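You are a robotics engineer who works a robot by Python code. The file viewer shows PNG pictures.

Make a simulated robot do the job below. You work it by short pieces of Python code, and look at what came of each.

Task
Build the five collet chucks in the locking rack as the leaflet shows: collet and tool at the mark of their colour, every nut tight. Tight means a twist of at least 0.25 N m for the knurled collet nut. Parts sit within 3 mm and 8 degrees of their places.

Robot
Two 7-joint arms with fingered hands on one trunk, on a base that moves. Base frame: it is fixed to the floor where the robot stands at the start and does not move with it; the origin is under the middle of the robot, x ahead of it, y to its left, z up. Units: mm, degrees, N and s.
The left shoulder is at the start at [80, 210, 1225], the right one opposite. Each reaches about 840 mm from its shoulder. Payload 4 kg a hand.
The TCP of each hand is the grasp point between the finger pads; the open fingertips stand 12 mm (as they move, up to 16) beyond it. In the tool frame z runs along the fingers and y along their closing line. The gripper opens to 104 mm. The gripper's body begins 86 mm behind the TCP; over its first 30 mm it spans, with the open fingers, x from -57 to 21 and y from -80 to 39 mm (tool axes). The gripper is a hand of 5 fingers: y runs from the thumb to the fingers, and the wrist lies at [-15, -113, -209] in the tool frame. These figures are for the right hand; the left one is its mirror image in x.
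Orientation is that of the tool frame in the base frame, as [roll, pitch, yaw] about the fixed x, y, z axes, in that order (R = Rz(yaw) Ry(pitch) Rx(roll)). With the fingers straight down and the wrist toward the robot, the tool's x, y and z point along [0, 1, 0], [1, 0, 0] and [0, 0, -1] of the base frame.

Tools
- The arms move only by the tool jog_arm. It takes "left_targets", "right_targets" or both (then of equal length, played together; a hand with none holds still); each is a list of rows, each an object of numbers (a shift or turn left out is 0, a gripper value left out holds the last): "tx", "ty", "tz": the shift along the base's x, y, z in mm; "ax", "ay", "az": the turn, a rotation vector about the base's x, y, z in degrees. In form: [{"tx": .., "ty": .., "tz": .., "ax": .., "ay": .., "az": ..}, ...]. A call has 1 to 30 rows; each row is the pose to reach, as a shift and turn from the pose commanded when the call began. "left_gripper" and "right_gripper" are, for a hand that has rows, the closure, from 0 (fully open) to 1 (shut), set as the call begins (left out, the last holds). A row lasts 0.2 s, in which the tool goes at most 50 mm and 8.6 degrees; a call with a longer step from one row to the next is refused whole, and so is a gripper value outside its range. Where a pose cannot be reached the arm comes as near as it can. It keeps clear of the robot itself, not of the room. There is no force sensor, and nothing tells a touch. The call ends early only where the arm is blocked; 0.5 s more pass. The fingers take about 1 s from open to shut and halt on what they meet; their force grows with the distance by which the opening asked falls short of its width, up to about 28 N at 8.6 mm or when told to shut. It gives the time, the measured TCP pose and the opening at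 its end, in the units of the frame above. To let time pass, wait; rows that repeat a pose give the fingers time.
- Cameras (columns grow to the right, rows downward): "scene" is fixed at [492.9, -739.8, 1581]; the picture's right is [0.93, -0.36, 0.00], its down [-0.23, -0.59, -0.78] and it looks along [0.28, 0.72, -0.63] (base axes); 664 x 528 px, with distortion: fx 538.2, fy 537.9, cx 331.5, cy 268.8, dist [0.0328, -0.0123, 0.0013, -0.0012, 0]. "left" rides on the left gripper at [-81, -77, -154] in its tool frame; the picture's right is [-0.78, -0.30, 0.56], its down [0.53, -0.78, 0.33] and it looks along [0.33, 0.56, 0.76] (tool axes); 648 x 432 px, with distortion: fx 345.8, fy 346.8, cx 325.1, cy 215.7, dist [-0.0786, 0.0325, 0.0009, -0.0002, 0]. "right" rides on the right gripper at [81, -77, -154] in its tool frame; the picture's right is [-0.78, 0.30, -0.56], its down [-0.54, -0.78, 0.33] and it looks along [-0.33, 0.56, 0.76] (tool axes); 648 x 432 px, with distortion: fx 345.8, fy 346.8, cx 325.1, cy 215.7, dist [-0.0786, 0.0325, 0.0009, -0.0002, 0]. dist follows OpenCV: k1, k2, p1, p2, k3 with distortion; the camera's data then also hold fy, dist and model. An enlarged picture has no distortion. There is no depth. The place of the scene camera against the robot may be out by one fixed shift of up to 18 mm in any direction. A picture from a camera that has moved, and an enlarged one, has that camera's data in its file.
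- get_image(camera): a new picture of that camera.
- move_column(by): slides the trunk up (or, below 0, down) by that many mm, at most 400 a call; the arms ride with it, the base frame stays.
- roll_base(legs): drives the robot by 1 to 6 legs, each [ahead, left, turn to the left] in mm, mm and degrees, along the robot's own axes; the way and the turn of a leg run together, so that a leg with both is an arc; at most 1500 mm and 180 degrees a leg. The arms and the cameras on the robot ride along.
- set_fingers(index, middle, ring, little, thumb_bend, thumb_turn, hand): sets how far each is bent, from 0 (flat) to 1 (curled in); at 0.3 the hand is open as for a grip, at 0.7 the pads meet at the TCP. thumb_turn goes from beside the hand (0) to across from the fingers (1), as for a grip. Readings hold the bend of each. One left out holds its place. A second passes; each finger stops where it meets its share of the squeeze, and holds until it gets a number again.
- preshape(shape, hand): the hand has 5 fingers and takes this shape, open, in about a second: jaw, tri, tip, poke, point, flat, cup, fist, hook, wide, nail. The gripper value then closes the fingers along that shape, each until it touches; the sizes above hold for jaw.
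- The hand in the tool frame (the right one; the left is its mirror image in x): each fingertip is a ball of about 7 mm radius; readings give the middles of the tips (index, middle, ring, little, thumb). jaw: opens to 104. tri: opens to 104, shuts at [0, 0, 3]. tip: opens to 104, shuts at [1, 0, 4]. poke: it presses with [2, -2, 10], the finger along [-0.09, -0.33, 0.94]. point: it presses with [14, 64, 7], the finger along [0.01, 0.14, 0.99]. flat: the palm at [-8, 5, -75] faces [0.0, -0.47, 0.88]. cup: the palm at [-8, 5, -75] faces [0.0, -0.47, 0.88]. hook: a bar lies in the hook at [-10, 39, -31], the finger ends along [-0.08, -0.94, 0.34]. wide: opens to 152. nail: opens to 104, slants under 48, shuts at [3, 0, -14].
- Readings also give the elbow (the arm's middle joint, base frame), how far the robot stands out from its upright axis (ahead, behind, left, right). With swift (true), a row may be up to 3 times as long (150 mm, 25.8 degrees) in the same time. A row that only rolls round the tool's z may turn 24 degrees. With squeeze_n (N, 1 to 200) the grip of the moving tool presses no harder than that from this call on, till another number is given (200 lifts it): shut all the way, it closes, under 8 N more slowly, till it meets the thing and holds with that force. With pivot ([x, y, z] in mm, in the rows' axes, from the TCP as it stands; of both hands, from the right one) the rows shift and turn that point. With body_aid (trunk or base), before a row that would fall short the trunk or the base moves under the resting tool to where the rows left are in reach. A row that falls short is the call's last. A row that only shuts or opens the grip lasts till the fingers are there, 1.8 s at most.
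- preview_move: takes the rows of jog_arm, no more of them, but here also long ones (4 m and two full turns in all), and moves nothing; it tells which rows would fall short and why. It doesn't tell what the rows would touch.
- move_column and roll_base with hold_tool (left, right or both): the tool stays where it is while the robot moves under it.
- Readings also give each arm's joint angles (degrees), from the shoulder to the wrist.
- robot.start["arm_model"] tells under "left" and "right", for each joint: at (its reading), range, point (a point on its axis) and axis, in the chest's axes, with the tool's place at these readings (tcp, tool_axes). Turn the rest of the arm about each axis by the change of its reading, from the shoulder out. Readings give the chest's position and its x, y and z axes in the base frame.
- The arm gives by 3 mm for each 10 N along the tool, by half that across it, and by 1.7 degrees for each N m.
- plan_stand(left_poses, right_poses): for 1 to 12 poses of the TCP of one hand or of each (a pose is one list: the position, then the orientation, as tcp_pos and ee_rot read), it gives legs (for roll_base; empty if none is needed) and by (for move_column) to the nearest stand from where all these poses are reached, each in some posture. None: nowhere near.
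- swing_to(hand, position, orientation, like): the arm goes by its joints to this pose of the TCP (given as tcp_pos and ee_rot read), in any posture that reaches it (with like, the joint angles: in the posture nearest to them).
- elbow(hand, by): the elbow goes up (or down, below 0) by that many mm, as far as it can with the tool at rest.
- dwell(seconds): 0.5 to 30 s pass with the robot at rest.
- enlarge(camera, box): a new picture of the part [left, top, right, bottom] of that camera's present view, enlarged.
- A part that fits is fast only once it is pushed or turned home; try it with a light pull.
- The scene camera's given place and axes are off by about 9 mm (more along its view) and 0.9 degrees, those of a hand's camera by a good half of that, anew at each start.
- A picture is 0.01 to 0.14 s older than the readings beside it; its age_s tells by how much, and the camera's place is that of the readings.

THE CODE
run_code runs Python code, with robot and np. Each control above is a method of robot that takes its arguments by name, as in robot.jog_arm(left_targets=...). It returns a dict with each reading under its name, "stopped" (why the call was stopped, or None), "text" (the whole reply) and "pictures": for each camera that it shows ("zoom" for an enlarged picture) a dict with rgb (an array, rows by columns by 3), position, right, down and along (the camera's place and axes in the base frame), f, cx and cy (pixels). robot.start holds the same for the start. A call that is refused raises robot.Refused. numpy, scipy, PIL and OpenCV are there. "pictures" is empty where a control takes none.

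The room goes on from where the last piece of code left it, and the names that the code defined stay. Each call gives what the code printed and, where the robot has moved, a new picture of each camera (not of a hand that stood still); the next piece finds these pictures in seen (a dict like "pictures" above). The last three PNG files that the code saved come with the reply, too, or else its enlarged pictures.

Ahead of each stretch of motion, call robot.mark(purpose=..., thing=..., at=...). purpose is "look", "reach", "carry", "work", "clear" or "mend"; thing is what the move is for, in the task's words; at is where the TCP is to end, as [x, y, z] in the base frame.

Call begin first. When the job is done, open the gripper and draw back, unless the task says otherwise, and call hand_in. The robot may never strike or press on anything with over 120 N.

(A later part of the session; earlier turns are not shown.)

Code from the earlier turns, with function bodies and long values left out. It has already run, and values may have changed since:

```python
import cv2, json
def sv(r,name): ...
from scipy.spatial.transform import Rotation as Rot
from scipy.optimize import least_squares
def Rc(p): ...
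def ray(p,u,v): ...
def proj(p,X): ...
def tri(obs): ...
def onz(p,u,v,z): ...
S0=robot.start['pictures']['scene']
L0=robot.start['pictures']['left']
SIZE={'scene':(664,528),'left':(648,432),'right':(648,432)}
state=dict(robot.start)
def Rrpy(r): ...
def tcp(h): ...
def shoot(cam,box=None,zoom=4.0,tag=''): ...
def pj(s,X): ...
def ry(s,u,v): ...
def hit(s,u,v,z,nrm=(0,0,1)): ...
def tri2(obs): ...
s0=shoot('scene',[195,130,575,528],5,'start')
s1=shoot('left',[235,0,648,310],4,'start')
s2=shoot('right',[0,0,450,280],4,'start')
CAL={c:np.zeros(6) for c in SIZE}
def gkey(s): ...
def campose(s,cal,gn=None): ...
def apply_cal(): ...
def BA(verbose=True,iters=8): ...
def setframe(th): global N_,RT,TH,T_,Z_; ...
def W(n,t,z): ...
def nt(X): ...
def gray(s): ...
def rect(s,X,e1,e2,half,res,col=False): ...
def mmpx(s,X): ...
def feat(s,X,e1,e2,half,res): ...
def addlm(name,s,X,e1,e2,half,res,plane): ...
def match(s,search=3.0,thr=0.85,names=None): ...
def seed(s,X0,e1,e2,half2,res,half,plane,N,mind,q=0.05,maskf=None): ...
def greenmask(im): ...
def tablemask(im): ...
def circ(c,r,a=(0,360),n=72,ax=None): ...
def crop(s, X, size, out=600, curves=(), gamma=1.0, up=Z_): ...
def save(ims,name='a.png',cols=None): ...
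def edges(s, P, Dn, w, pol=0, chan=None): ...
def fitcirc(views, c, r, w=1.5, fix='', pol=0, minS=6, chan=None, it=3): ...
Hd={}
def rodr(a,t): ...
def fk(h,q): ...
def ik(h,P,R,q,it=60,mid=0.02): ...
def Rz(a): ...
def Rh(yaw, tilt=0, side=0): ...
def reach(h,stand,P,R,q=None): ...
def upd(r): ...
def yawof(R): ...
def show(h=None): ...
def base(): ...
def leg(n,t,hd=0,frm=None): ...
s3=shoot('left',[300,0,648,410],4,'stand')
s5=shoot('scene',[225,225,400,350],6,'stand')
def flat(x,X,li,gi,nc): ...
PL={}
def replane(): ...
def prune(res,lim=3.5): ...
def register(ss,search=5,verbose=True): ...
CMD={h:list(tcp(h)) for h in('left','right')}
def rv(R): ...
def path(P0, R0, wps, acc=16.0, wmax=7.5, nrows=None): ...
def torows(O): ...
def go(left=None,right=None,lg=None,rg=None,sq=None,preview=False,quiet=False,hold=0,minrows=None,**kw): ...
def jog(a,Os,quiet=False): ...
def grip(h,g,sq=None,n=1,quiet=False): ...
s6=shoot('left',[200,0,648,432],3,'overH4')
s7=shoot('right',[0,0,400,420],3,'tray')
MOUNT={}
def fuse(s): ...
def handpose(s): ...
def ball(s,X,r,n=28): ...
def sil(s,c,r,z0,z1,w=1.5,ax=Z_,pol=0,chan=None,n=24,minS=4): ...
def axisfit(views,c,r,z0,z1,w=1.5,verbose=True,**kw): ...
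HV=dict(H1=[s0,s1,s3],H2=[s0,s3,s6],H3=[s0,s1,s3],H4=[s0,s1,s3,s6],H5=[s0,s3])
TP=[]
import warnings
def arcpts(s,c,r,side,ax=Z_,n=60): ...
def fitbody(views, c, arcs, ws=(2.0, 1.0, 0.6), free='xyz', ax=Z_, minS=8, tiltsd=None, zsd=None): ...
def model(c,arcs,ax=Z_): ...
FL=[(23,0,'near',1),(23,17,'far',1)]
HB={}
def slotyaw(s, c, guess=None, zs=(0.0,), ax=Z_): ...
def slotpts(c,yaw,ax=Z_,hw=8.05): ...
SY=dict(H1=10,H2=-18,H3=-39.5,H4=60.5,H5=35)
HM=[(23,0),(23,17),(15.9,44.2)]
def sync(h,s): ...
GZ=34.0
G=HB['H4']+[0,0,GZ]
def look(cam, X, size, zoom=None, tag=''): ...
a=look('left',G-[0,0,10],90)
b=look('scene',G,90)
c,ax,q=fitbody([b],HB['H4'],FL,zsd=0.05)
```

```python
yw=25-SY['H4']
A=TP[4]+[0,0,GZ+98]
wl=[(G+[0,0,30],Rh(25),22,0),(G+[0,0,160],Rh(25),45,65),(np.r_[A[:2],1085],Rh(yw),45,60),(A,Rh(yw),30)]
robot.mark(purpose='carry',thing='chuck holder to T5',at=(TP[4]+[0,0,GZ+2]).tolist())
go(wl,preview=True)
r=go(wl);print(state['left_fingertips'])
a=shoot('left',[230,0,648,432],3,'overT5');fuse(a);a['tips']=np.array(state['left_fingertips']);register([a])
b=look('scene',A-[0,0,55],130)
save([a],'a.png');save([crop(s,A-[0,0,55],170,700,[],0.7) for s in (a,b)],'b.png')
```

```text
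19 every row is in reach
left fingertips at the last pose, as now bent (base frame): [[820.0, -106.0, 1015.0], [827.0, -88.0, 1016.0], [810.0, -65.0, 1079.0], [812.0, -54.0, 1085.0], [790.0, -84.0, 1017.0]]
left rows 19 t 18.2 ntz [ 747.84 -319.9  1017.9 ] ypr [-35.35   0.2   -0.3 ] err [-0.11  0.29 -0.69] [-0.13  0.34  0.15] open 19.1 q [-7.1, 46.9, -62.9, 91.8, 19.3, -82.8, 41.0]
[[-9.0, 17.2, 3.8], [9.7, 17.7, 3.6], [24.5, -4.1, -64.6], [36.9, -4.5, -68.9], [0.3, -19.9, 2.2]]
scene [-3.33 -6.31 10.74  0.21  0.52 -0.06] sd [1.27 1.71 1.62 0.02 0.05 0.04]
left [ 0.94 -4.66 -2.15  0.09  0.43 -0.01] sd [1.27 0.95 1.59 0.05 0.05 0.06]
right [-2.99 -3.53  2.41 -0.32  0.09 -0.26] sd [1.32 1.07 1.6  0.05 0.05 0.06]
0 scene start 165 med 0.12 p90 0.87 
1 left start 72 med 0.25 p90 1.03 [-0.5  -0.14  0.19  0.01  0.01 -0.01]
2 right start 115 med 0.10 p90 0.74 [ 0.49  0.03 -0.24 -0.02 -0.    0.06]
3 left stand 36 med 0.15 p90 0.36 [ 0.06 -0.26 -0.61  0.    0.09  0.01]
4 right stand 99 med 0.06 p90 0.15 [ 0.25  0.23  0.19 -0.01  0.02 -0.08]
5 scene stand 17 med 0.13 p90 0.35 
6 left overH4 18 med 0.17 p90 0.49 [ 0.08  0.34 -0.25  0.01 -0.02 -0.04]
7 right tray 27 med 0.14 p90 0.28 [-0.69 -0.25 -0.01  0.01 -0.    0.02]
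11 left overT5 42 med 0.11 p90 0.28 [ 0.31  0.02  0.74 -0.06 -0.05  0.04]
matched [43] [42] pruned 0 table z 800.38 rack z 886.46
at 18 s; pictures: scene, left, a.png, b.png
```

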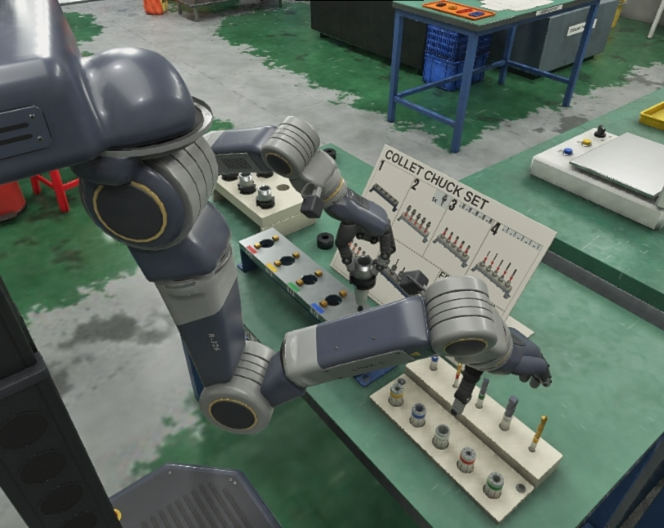

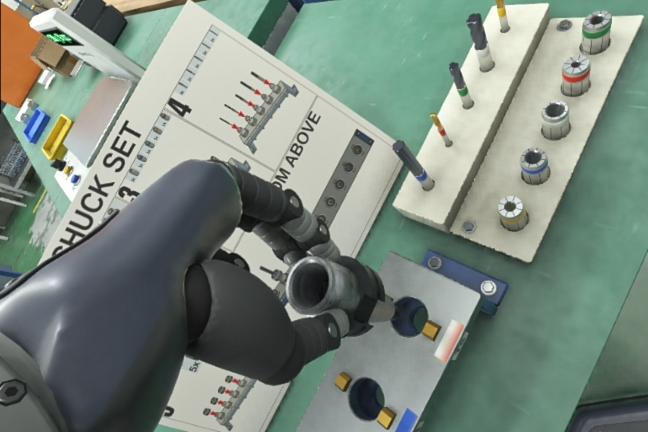

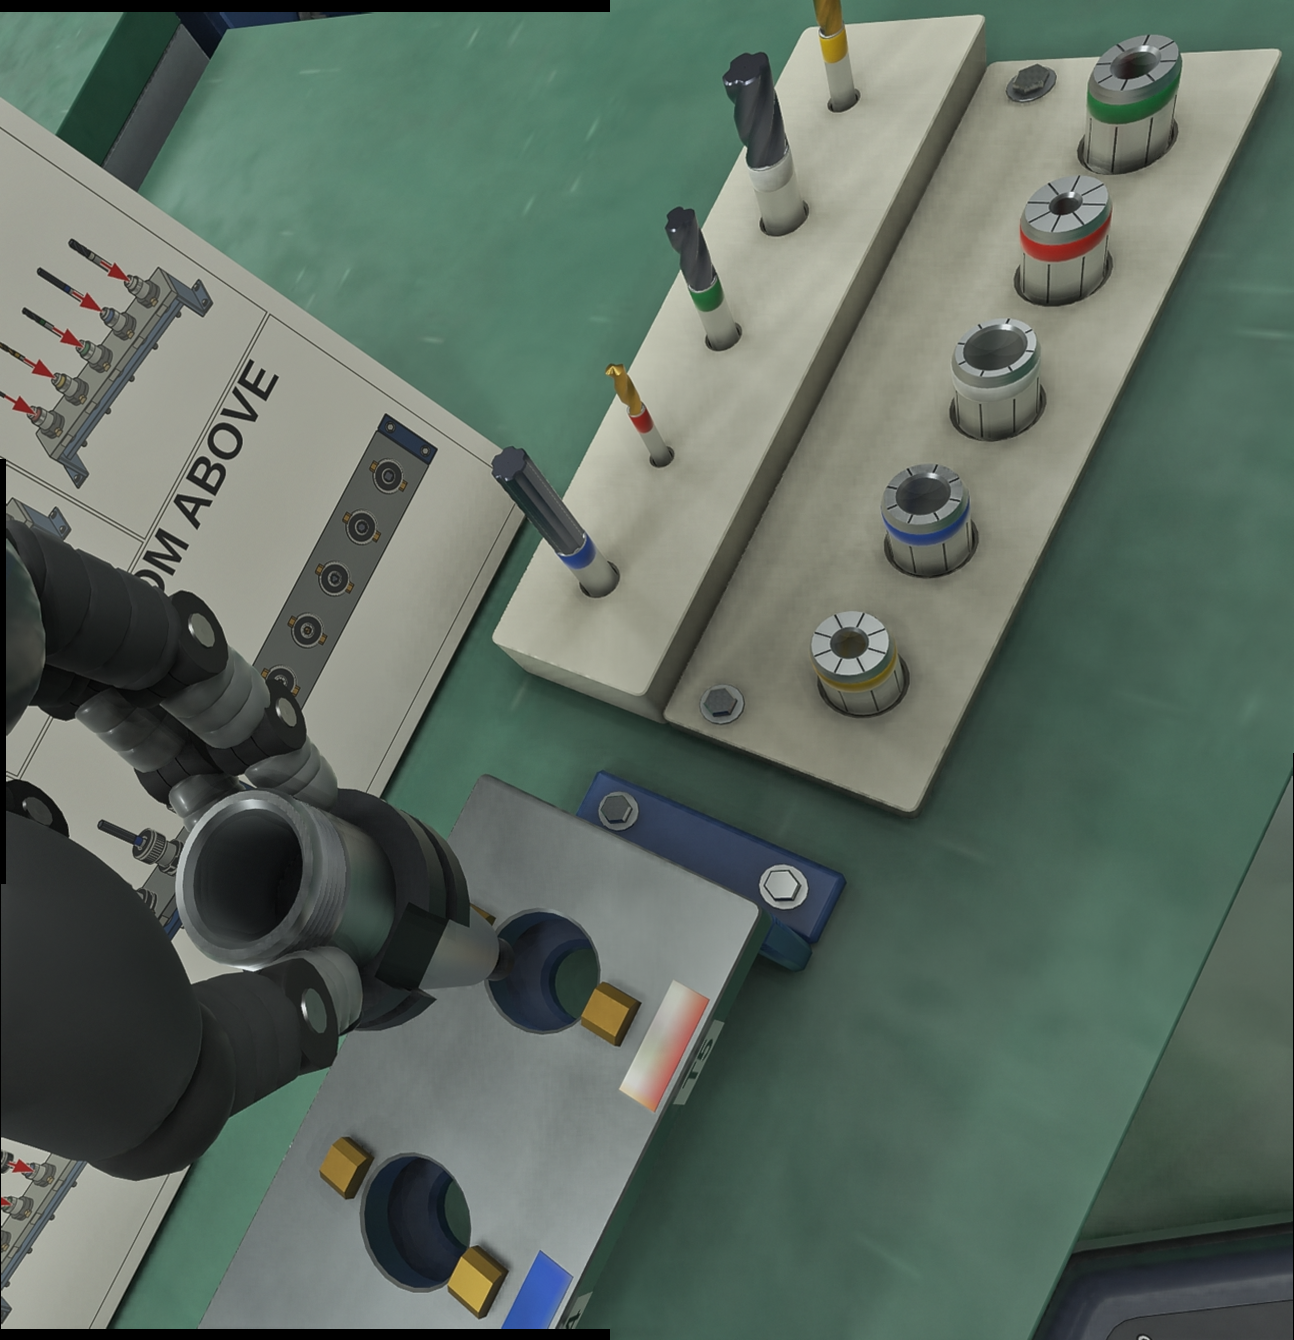

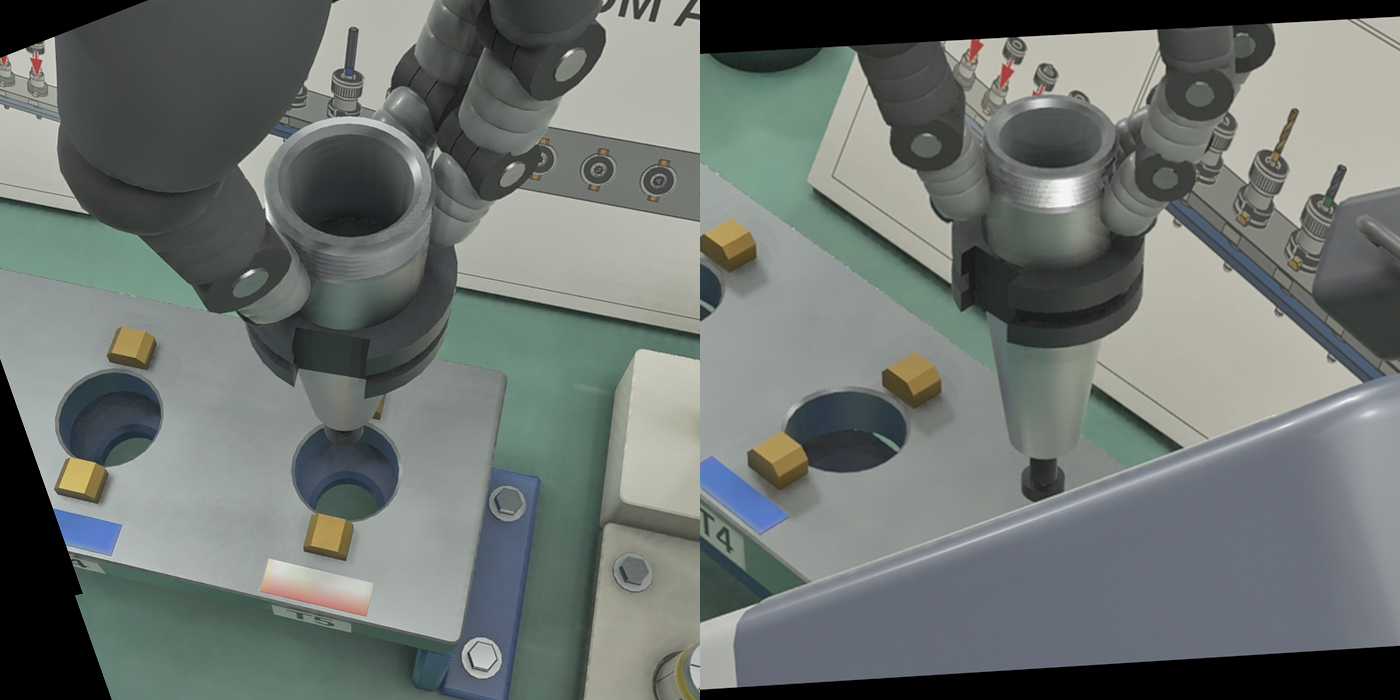

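```python
s11,s12=a,b
def refit():
    zr=PL['rack'][1]
    for j in range(5):
        vs=[s for s,ok in((s5,1),(s1,j<3),(s2,j>0),(s11,j==3)) if ok]
        TP[j]=fitcirc([(s,(-150,150)) for s in vs],np.r_[TP[j][:2],zr],17.25,1.8,fix='zr')[0]
    for n in HB: HB[n]=fitbody(HV[n],HB[n],FL)[0]
    print('T',np.array([nt(c) for c in TP]).round(2).tolist(),'H',np.array([nt(c) for c in HB.values()]).round(2).tolist())
refit()
HA=[(23,0,'near',1),(23,17,(75,115),1),(15.9,44.2,'far',0),(12.7,45,'near',1)]
def held(a,views,c0,sel=None,arcs=HA,**kw):
    c,ax,q=fitbody(views,c0,arcs,free='xyzab',minS=6,**kw);P,R=handpose(a)
    print('held',nt(c),'tilt',np.degrees(nt(ax)[:2]),'in hand',R.T@(c-P),np.degrees(R.T@ax)[:2],q);return c,ax
P,R=handpose(s11)
c,ax=held(s11,[s11,s12],P+R@[-0.3,-1.2,GZ],tiltsd=3)
HM2=HM+[(12.7,45),(8.8,-50),(5.5,-70)]
save([crop(s,c+[0,0,-5],120,700,model(c,HM2,ax)+[slotpts(c,0,ax)],0.7) for s in (s11,s12)],'b.png')
```

```text
T [[747.37, -7.37, 886.46], [747.2, -85.38, 886.46], [747.04, -163.38, 886.46], [746.88, -241.45, 886.46], [746.71, -319.48, 886.46]] H [[837.61, 136.47, 880.58], [837.65, 221.64, 880.43], [837.92, 306.46, 880.56], [917.67, 178.88, 880.65], [917.82, 263.94, 880.56]]
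held [ 747.74 -319.63  983.94] tilt [ 1.03 -0.1 ] in hand [ 0.61 -0.29 34.28] [0.22 0.78] {(11, 0): (47, -0.02, 0.05), (11, 1): (48, 0.03, 0.05), (11, 2): (60, 0.17, 0.23), (11, 3): (60, -0.04, 0.15), (12, 0): (47, 0.21, 0.06), (12, 1): (31, -0.02, 0.11), (12, 2): (53, 0.14, 0.23), (12, 3): (59, -0.0, 0.06)}
at 18 s; pictures: b.png
```

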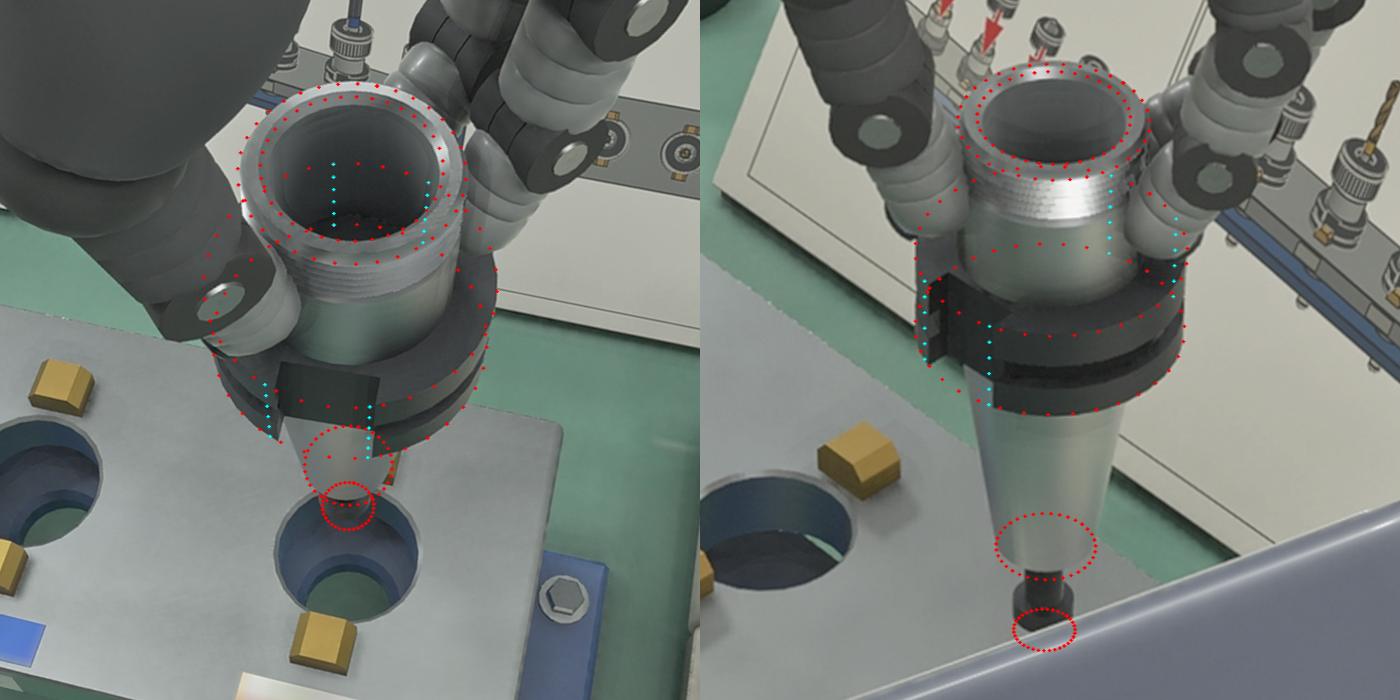

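```python
def slotfit(views,c,ax,y0,rng=8):
    ys=np.arange(y0-rng,y0+rng,0.1);sc=np.zeros(len(ys))
    for s in views:
        g=cv2.GaussianBlur(np.sqrt(gray(s).astype(np.float32)),(0,0),1.0);v=s['p']-c;v=v-ax*(v@ax);v/=np.linalg.norm(v)
        for off in(20.5,-20.5,200.5,159.5):
            P=circ(c,23,(ys[0]+off,ys[-1]+off),len(ys),ax);D=(P-c)/23
            if D[len(ys)//2]@v<0.35: continue
            Tn=np.cross(ax,D);zz=np.r_[np.linspace(0.4,3.5,6),np.linspace(12,16.5,6)]
            f=lambda Q:cv2.remap(g,*[pj(s,Q[:,None]+zz[None,:,None]*ax)[...,i].astype(np.float32) for i in(0,1)],cv2.INTER_LINEAR)
            e=abs(f(P+0.3*Tn)-f(P-0.3*Tn)).mean(1);sc+=e/(e.max()+0.15)
    return ys[sc.argmax()]
def align(h,c,ax,target,dyaw=0,tiltgain=1.0):
    # hand pose that puts the held point c on target with its axis upright
    P,R=CMD[h];w=np.cross(ax,Z_)*tiltgain;D=Rz(dyaw)@Rot.from_rotvec(w).as_matrix();return target+D@(P-c),D@R
sync('left',s11)
sy=slotfit([s11,s12],c,ax,0);print(sy,[slotfit([s],c,ax,0) for s in(s11,s12)])
P1,R1=align('left',c,ax,TP[4],-sy-0.1)
go([(P1+[0,0,60],R1,25,10),(P1+[0,0,14],R1,22,4),(P1+[0,0,0],R1,6)])
a=look('left',TP[4]+[0,0,20],130,3);b=look('scene',TP[4]+[0,0,20],90)
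register([a],verbose=False)
c,ax=held(a,[a],TP[4]+[0,0,1],tiltsd=1)
save([crop(s,TP[4]+[0,0,20],100,700,model(TP[4],HM)+[slotpts(TP[4],0)],0.7) for s in (a,b)],'b.png')
```

```text
sync left [-0.16 -0.   -0.36] [-0.18  0.27  0.16]
1.8999999999999648 [np.float64(4.699999999999955), np.float64(1.9999999999999645)]
left rows 7 t 20.0 ntz [ 745.68 -317.68  922.8 ] ypr [-37.55  -0.7    0.2 ] err [-0.43  2.27  2.06] [ 0.04  0.08 -0.21] open 19.1 q [-3.0, 37.4, -70.4, 84.1, 11.7, -66.8, 39.7]
matched [4] [4] pruned 0 table z 800.85 rack z 886.84
held [ 746.99 -317.92  888.05] tilt [0.04 0.08] in hand [ 0.93 -0.09 33.63] [0.17 0.66] {(13, 0): (47, 0.0, 0.06), (13, 1): (48, -0.01, 0.02), (13, 2): (60, -0.08, 0.19), (13, 3): (59, -0.04, 0.14)}
at 20 s; pictures: scene, left, b.png
```

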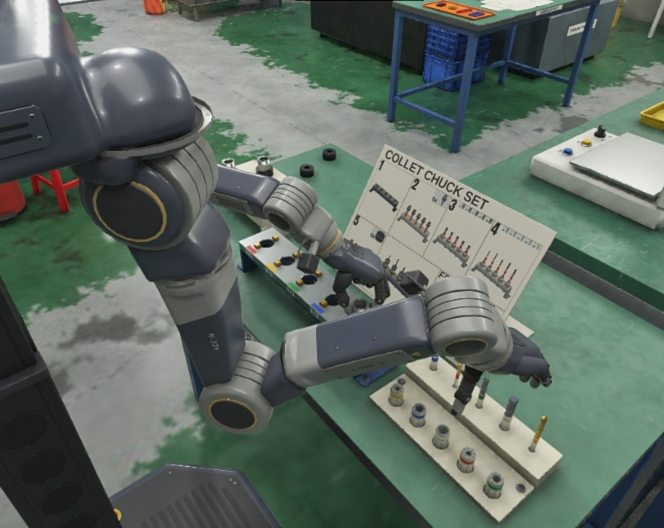

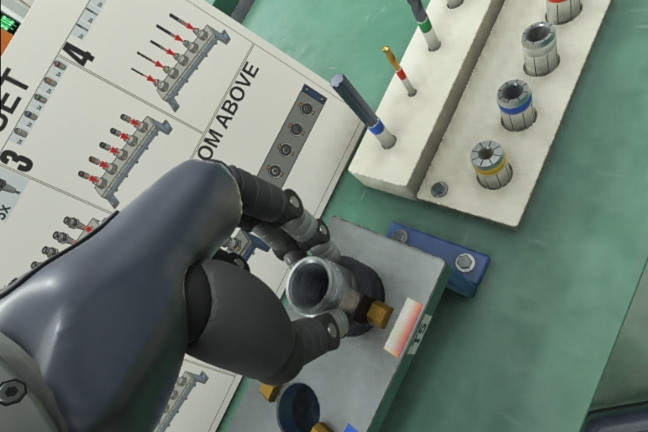

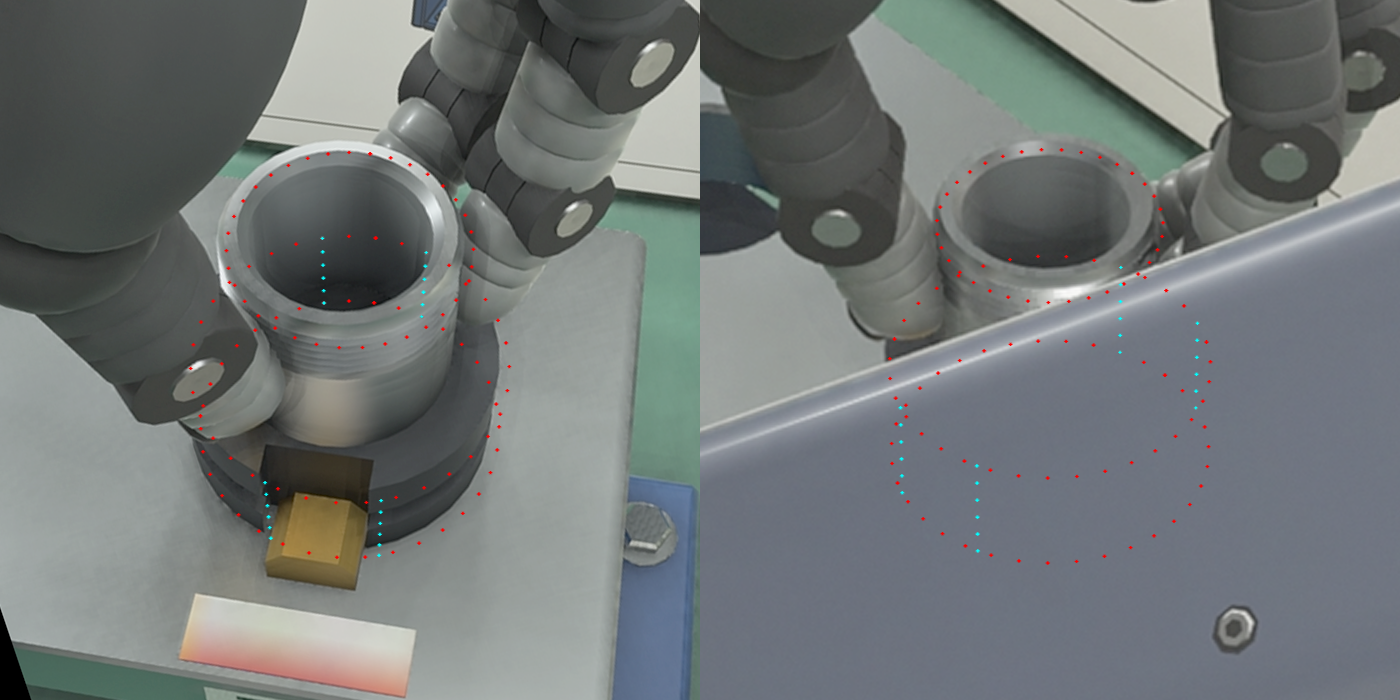

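```python
refit()
def nextholder(n,j,y1):
    global G
    P,R=CMD['left']
    robot.mark(purpose='clear',thing='chuck holder',at=(P+[0,0,45]).tolist())
    grip('left',0.42,quiet=True)
    G=HB[n]+[0,0,GZ]
    robot.mark(purpose='reach',thing='chuck holder',at=G.tolist())
    go([(np.r_[P[:2],985],R,30,35),(np.r_[G[:2],985],Rh(y1),45,35),(G,Rh(y1),20)])
    grip('left',1.0)
    assert 15<state['left_opening']<26
    yw=y1-SY[n];A=TP[j]+[0,0,GZ+88]
    robot.mark(purpose='carry',thing='chuck holder to T%d'%(j+1),at=(TP[j]+[0,0,GZ+2]).tolist())
    go([(G+[0,0,30],Rh(y1),22,0),(G+[0,0,160],Rh(y1),45,65),(np.r_[A[:2],1080],Rh(yw),45,55),(A,Rh(yw),30)])
    a=shoot('left',[230,0,648,432],3,'over T%d'%(j+1));fuse(a);a['tips']=np.array(state['left_fingertips']);register([a],verbose=False);refit()
    b=look('scene',A-[0,0,45],120);P,R=handpose(a)
    c,ax=held(a,[a,b],P+R@[0.6,-0.3,GZ],tiltsd=3);sy=slotfit([a,b],c,ax,0);print('slot',sy,[slotfit([s],c,ax,0) for s in(a,b)],'hole',nt(TP[j]))
    save([crop(s,c+[0,0,-15],140,700,model(c,HM2,ax)+[slotpts(c,sy,ax),circ(TP[j],17.25,n=30)],0.7) for s in (a,b)],'b.png')
    sync('left',a);return a,b,c,ax,sy
HM2=HM+[(12.7,45),(8.8,-48.4),(5.5,-66)]
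a,b,c,ax,sy=nextholder('H5',3,15)
```

```text
T [[747.84, -6.87, 886.84], [747.7, -84.81, 886.84], [747.58, -162.74, 886.84], [747.44, -240.75, 886.84], [747.32, -318.71, 886.84]] H [[837.95, 136.86, 880.96], [837.96, 221.94, 880.83], [838.18, 306.67, 880.95], [917.9, 179.27, 881.02], [918.0, 264.21, 880.97]]
left rows 20 t 26.8 ntz [918.24 264.7  915.3 ] ypr [14.55 -0.2   0.2 ] err [0.24 0.49 0.33] [ 0.24 -0.14 -0.45] open 61.2 q [55.6, 41.6, -51.5, 65.7, 27.7, -56.9, 5.8]
left rows 1 t 28.7 ntz [916.98 264.66 914.9 ] ypr [14.85 -0.1   0.2 ] err [-1.02  0.45 -0.07] [ 0.22 -0.05 -0.15] open 22.7 q [55.7, 41.5, -51.5, 65.9, 27.6, -56.9, 5.8]
  tips [[-8.4, 18.2, 3.9], [8.7, 17.7, 2.8], [24.9, -6.8, -58.1], [35.8, -8.5, -63.6], [0.0, -19.7, 2.9]] [0.61, 0.62, 0.97, 0.98, 0.61, 1.0]
left rows 19 t 33.5 ntz [ 748.56 -241.16 1009.2 ] ypr [-20.35   0.3    0.1 ] err [ 1.12 -0.41  0.36] [ 0.2   0.25 -0.35] open 19.5 q [6.7, 42.9, -72.3, 103.0, 13.0, -90.5, 52.9]
matched [56] [57] pruned 0 table z 800.76 rack z 886.75
T [[747.88, -6.84, 886.75], [747.74, -84.78, 886.75], [747.64, -162.72, 886.75], [747.53, -240.7, 886.75], [747.41, -318.66, 886.75]] H [[837.94, 136.92, 880.89], [837.94, 222.02, 880.74], [838.15, 306.77, 880.86], [917.9, 179.36, 880.95], [917.99, 264.32, 880.88]]
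held [ 747.94 -240.32  973.93] tilt [ 1.51 -0.22] in hand [ 0.52  0.16 35.69] [0.45 1.32] {(15, 0): (48, -0.06, 0.09), (15, 1): (52, 0.07, 0.08), (15, 2): (60, 0.08, 0.22), (15, 3): (53, 0.04, 0.21), (16, 0): (57, 0.08, 0.08), (16, 1): (45, -0.04, 0.05), (16, 2): (49, -0.06, 0.12), (16, 3): (59, -0.04, 0.04)}
slot -3.7000000000000153 [np.float64(-3.800000000000015), np.float64(-3.200000000000017)] hole [ 747.53 -240.7   886.75]
sync left [ 0.24 -0.12  0.78] [ 0.18  0.12 -0.35]
at 34 s; pictures: scene, left, b.png
```

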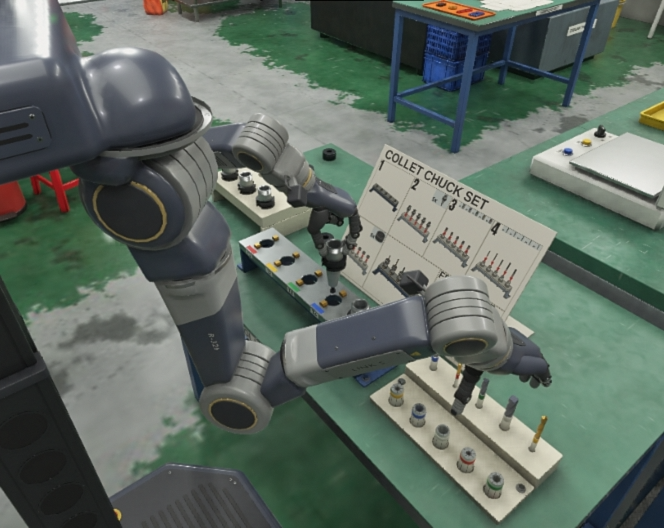

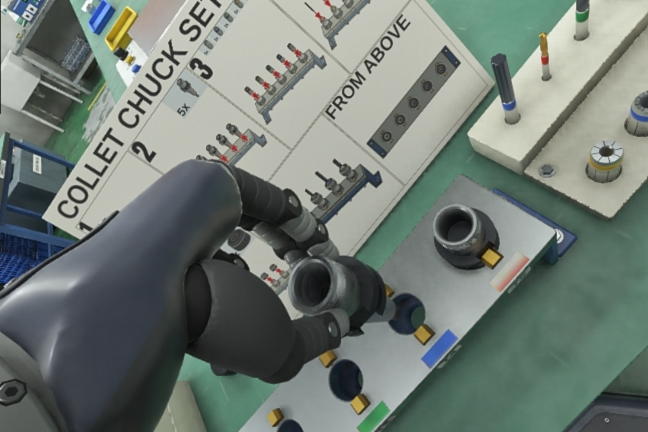

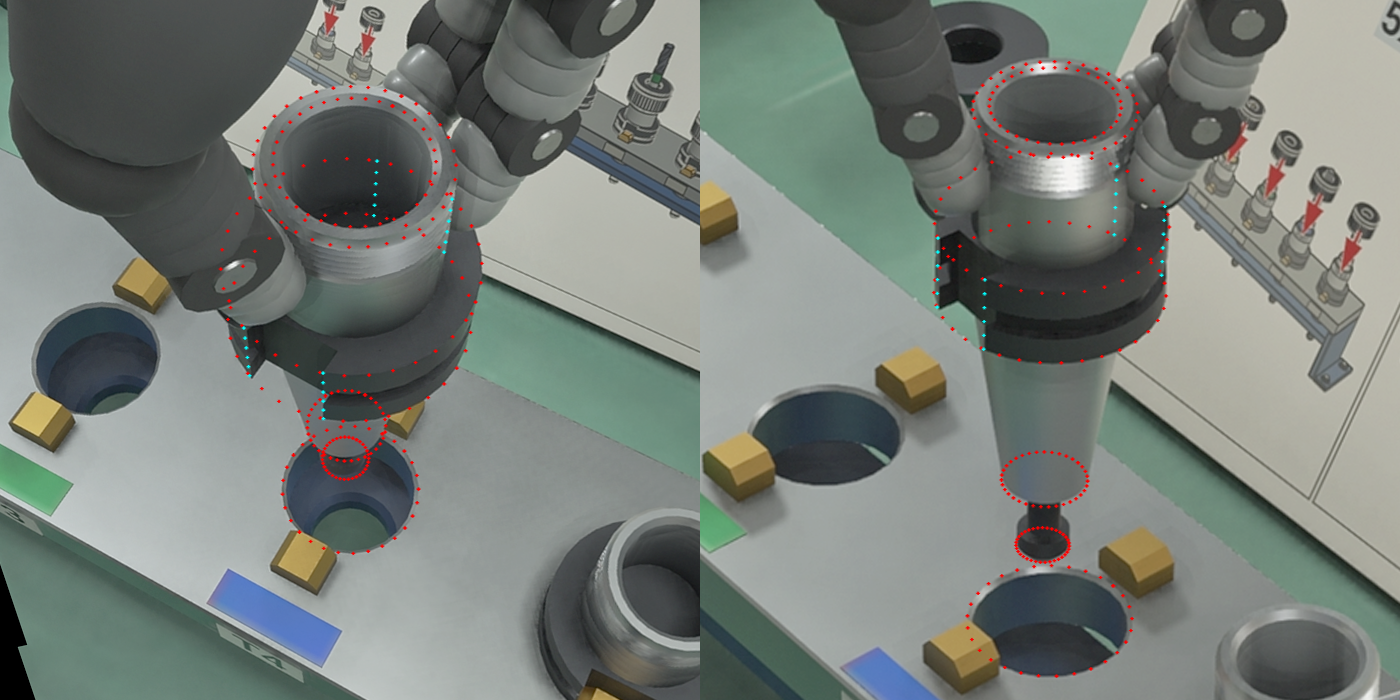

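```python
print('T5 holder',(lambda o:(nt(o[0]-TP[4]),o[2]))(fitbody([a,s12][:1],TP[4]+[0,0,1],HA)))
def seat(j,c,ax,sy):
    P1,R1=align('left',c,ax,TP[j],-sy)
    go([(P1+[0,0,55],R1,25,10),(P1+[0,0,14],R1,22,4),(P1+[0,0,-0.3],R1,6)])
    a=look('left',TP[j]+[0,0,20],130,3);b=look('scene',TP[j]+[0,0,20],90)
    register([a],verbose=False);refit()
    c,ax=held(a,[a,b],TP[j]+[0,0,1],tiltsd=1);print('seat',nt(c-TP[j]))
    save([crop(s,TP[j]+[0,0,20],100,600,model(c,HM,ax),0.7) for s in (a,b)],'a.png');return c
c=seat(3,c,ax,sy)
```

```text
T5 holder (array([-0.39,  0.32, -1.06]), {(15, 0): (47, -0.08, 0.06), (15, 1): (60, 0.02, 0.1), (15, 2): (60, 0.01, 0.11), (15, 3): (60, 0.2, 0.1)})
left rows 6 t 35.0 ntz [ 747.3  -239.43  922.  ] ypr [-16.76  -1.3    0.6 ] err [ 0.94  1.76 -0.13] [ 0.15 -0.02 -0.11] open 19.1 q [11.1, 33.2, -81.6, 94.9, 0.4, -78.4, 58.7]
matched [4] [4] pruned 0 table z 801.05 rack z 887.03
T [[747.9, -6.72, 887.03], [747.79, -84.67, 887.03], [747.69, -162.59, 887.03], [747.59, -240.56, 887.03], [747.49, -318.53, 887.03]] H [[837.94, 137.04, 881.19], [837.91, 222.13, 881.04], [838.11, 306.9, 881.16], [917.89, 179.49, 881.25], [917.97, 264.47, 881.17]]
held [ 747.06 -239.94  887.57] tilt [-0.25  0.09] in hand [ 0.22 -0.03 34.83] [0.63 1.04] {(17, 0): (47, -0.03, 0.06), (17, 1): (56, 0.02, 0.05), (17, 2): (55, 0.06, 0.16), (17, 3): (54, -0.09, 0.21), (18, 0): (44, 0.16, 0.06), (18, 1): (43, -0.07, 0.05), (18, 2): (44, -0.05, 0.18), (18, 3): (60, -0.02, 0.07)}
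seat [-0.53  0.62  0.54]
at 35 s; pictures: scene, left, a.png
```

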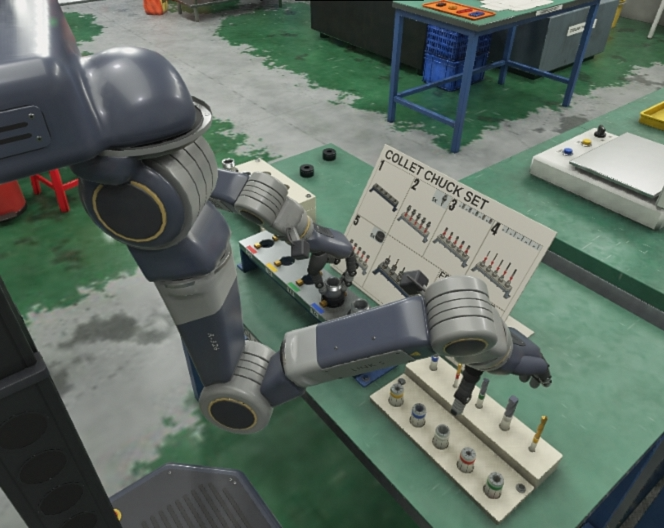

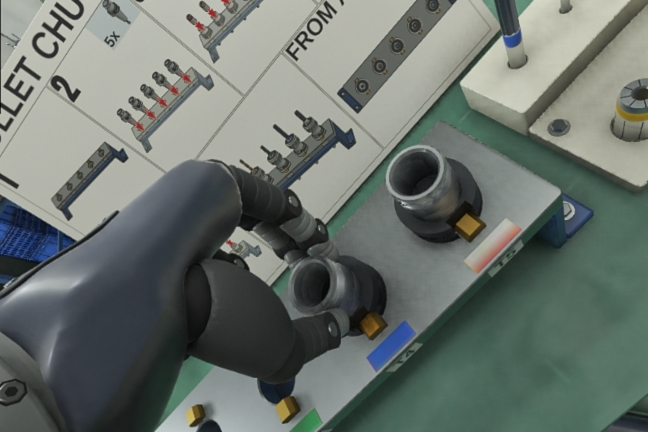

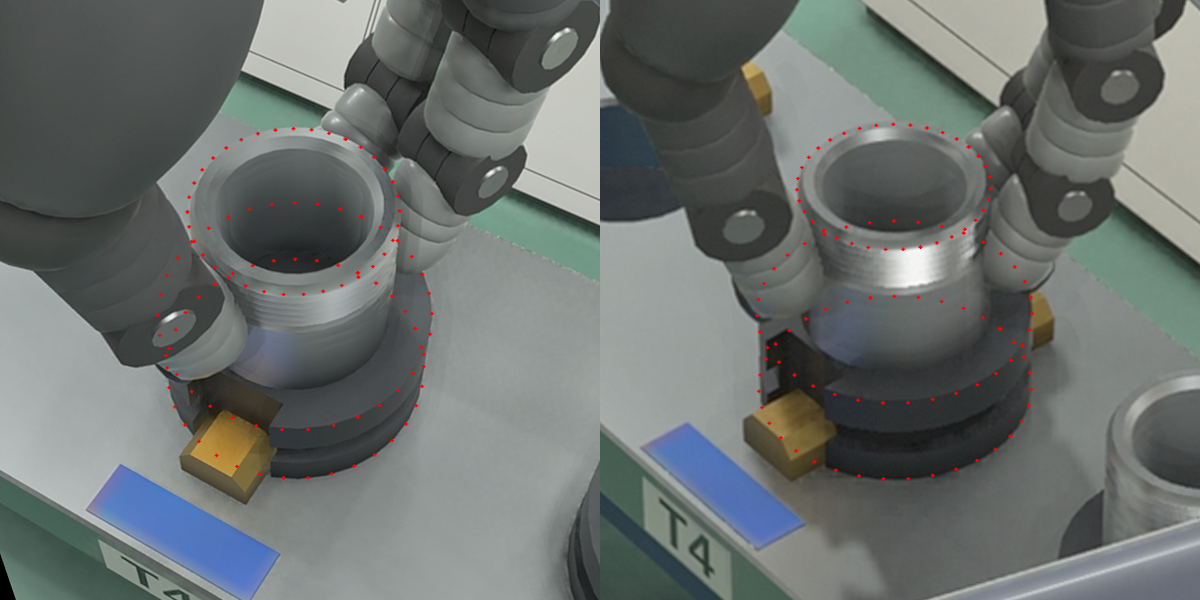

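```python
a,b,c,ax,sy=nextholder('H1',2,0)
```

```text
left rows 15 t 40.7 ntz [837.31 137.   915.4 ] ypr [-0.15 -0.2  -0.1 ] err [-0.63 -0.04  0.21] [-0.1  -0.2  -0.15] open 60.0 q [77.0, 35.4, -83.4, 93.5, 28.7, -60.0, 11.1]
left rows 1 t 42.6 ntz [837.44 136.75 915.4 ] ypr [-0.15 -0.3  -0.1 ] err [-0.49 -0.29  0.21] [-0.1  -0.3  -0.15] open 23.4 q [77.0, 35.4, -83.4, 93.5, 28.7, -59.9, 11.1]
  tips [[-9.0, 17.7, 4.1], [8.9, 17.2, 3.7], [24.3, -6.9, -57.3], [36.7, -7.9, -64.4], [0.3, -20.8, 3.2]] [0.61, 0.63, 0.97, 0.98, 0.6, 1.0]
left rows 14 t 46.4 ntz [ 748.85 -161.78 1008.6 ] ypr [-9.85 -0.3   0.1 ] err [ 1.15  0.81 -0.43] [ 0.05 -0.31  0.15] open 19.7 q [25.1, 46.0, -86.0, 112.9, 14.3, -92.8, 62.9]
matched [57] [58] pruned 0 table z 801.01 rack z 887.03
T [[747.92, -6.81, 887.03], [747.79, -84.76, 887.03], [747.7, -162.69, 887.03], [747.6, -240.65, 887.03], [747.48, -318.61, 887.03]] H [[837.98, 136.97, 881.15], [837.95, 222.07, 881.0], [838.15, 306.84, 881.12], [917.93, 179.42, 881.22], [918.01, 264.4, 881.14]]
held [ 748.47 -159.99  973.47] tilt [ 0.46 -1.15] in hand [ 1.45 -0.38 35.27] [-1.01  1.06] {(19, 0): (47, -0.03, 0.06), (19, 1): (51, 0.08, 0.05), (19, 2): (58, -0.05, 0.14), (19, 3): (54, 0.11, 0.26), (20, 0): (51, 0.03, 0.07), (20, 1): (35, -0.21, 0.1), (20, 2): (46, -0.07, 0.11), (20, 3): (60, -0.07, 0.05)}
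slot 1.299999999999967 [np.float64(1.0999999999999677), np.float64(1.6999999999999655)] hole [ 747.7  -162.69  887.03]
sync left [ 0.65  1.13 -0.29] [-0.03 -0.42  0.15]
at 46 s; pictures: scene, left, b.png
```

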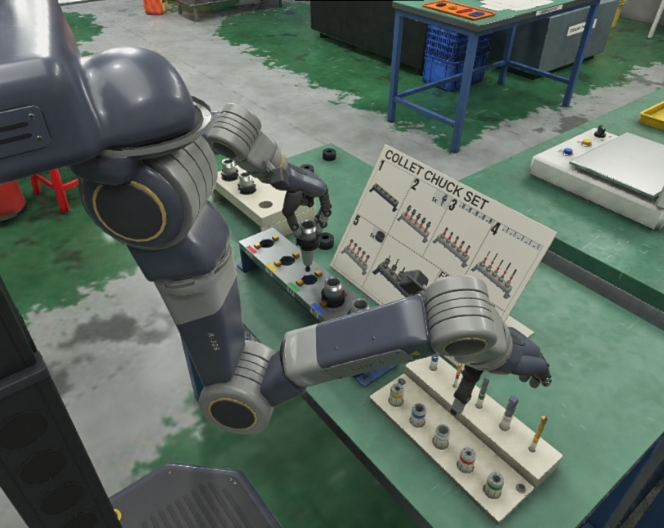

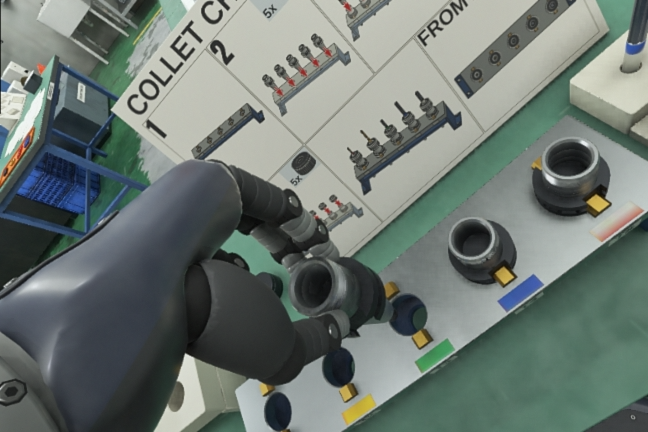

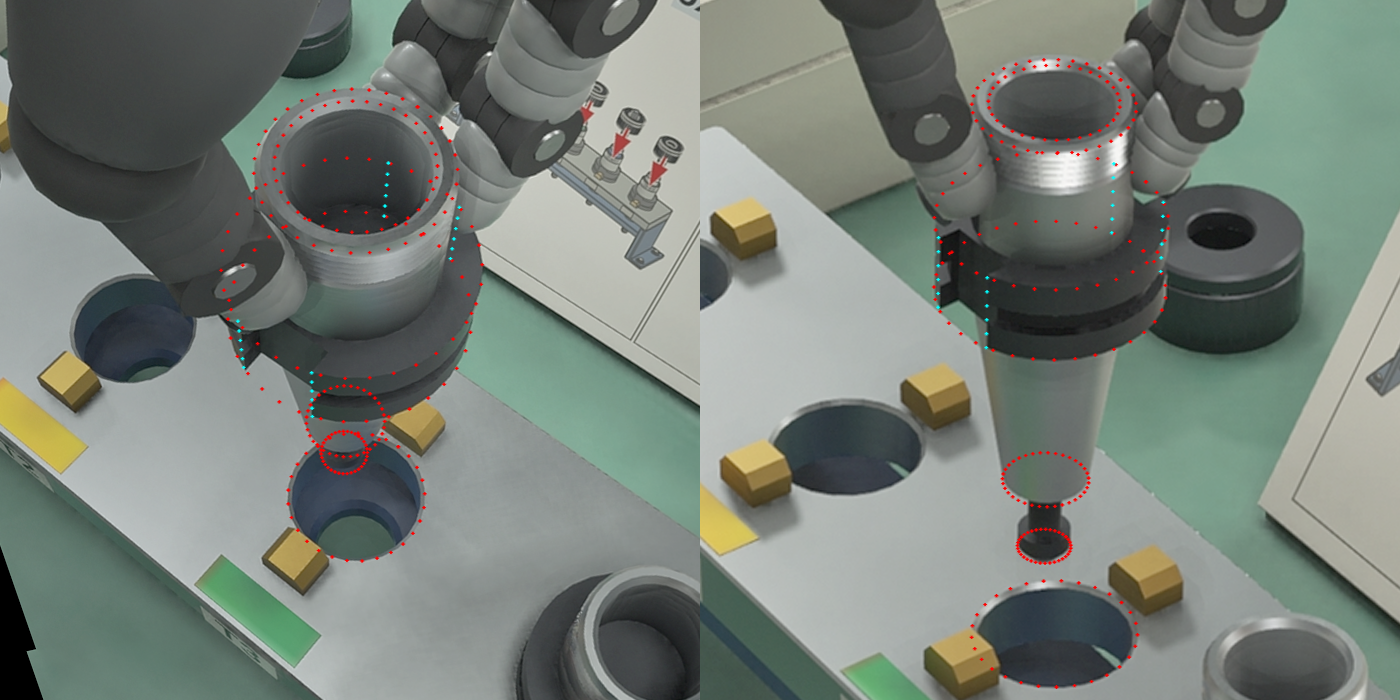

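```python
c=seat(2,c,ax,sy)
if (c-TP[2])[2]<1.8: a,b,c,ax,sy=nextholder('H2',1,-15)
```

```text
left rows 6 t 48.0 ntz [ 746.75 -164.59  923.1 ] ypr [-11.13  -0.9   -1.  ] err [-0.52 -1.15  1.08] [0.04 0.16 0.  ] open 19.7 q [34.2, 38.6, -100.2, 104.5, 4.7, -76.6, 64.7]
matched [3] [3] pruned 0 table z 801.25 rack z 887.28
T [[748.07, -6.8, 887.28], [747.95, -84.76, 887.28], [747.87, -162.7, 887.28], [747.78, -240.66, 887.28], [747.68, -318.64, 887.28]] H [[838.11, 137.02, 881.38], [838.06, 222.13, 881.23], [838.26, 306.91, 881.34], [918.05, 179.48, 881.47], [918.13, 264.47, 881.37]]
held [ 747.1  -162.94  887.42] tilt [ 0.09 -0.51] in hand [ 1.74 -0.25 35.04] [-1.55  1.01] {(21, 0): (46, 0.01, 0.05), (21, 1): (59, 0.09, 0.06), (21, 2): (55, 0.14, 0.17), (21, 3): (56, -0.17, 0.15), (22, 0): (44, -0.0, 0.05), (22, 1): (46, -0.07, 0.06), (22, 2): (45, -0.1, 0.11), (22, 3): (60, 0.01, 0.06)}
seat [-0.76 -0.25  0.14]
left rows 15 t 53.9 ntz [837.71 221.26 915.4 ] ypr [-15.15   0.1   -0.2 ] err [-0.35 -0.87  0.17] [-0.17  0.15 -0.15] open 60.5 q [80.7, 60.0, -96.4, 80.1, 70.9, -43.5, -16.1]
left rows 1 t 56.2 ntz [837.82 220.92 915.2 ] ypr [-15.15   0.1   -0.2 ] err [-0.25 -1.21 -0.03] [-0.17  0.15 -0.15] open 18.3 q [80.7, 59.9, -96.4, 80.1, 70.9, -43.5, -16.1]
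  tips [[-9.0, 15.3, 4.0], [9.7, 16.6, 4.2], [24.2, -7.5, -61.0], [35.8, -6.4, -67.9], [-1.5, -20.7, 3.1]] [0.63, 0.62, 0.99, 1.0, 0.59, 1.0]
left rows 14 t 60.1 ntz [ 746.11  -85.87 1008.  ] ypr [3.05 0.4  0.  ] err [-1.84 -1.11 -1.28] [-0.02  0.4   0.05] open 17.4 q [37.1, 65.6, -102.0, 119.2, 26.3, -89.9, 86.6]
matched [57] [59] pruned 0 table z 801.42 rack z 887.49
T [[747.98, -7.28, 887.49], [747.84, -85.25, 887.49], [747.74, -163.19, 887.49], [747.63, -241.17, 887.49], [747.51, -319.16, 887.49]] H [[838.11, 136.54, 881.58], [838.1, 221.67, 881.41], [838.32, 306.48, 881.51], [918.09, 179.0, 881.63], [918.18, 263.98, 881.56]]
held [745.65 -83.68 973.15] tilt [1.28 1.5 ] in hand [ 2.1  -1.14 34.96] [1.38 0.98] {(23, 0): (46, -0.04, 0.06), (23, 1): (40, -0.01, 0.05), (23, 2): (60, 0.02, 0.2), (23, 3): (59, 0.23, 0.19), (24, 0): (47, 0.16, 0.04), (24, 1): (58, 0.03, 0.15), (24, 2): (52, -0.04, 0.18), (24, 3): (48, -0.07, 0.05)}
slot 1.1999999999999673 [np.float64(1.299999999999967), np.float64(0.999999999999968)] hole [747.84 -85.25 887.49]
sync left [-0.81 -0.91 -1.17] [-0.08  0.37 -0.08]
at 60 s; pictures: scene, left, a.png, b.png
```

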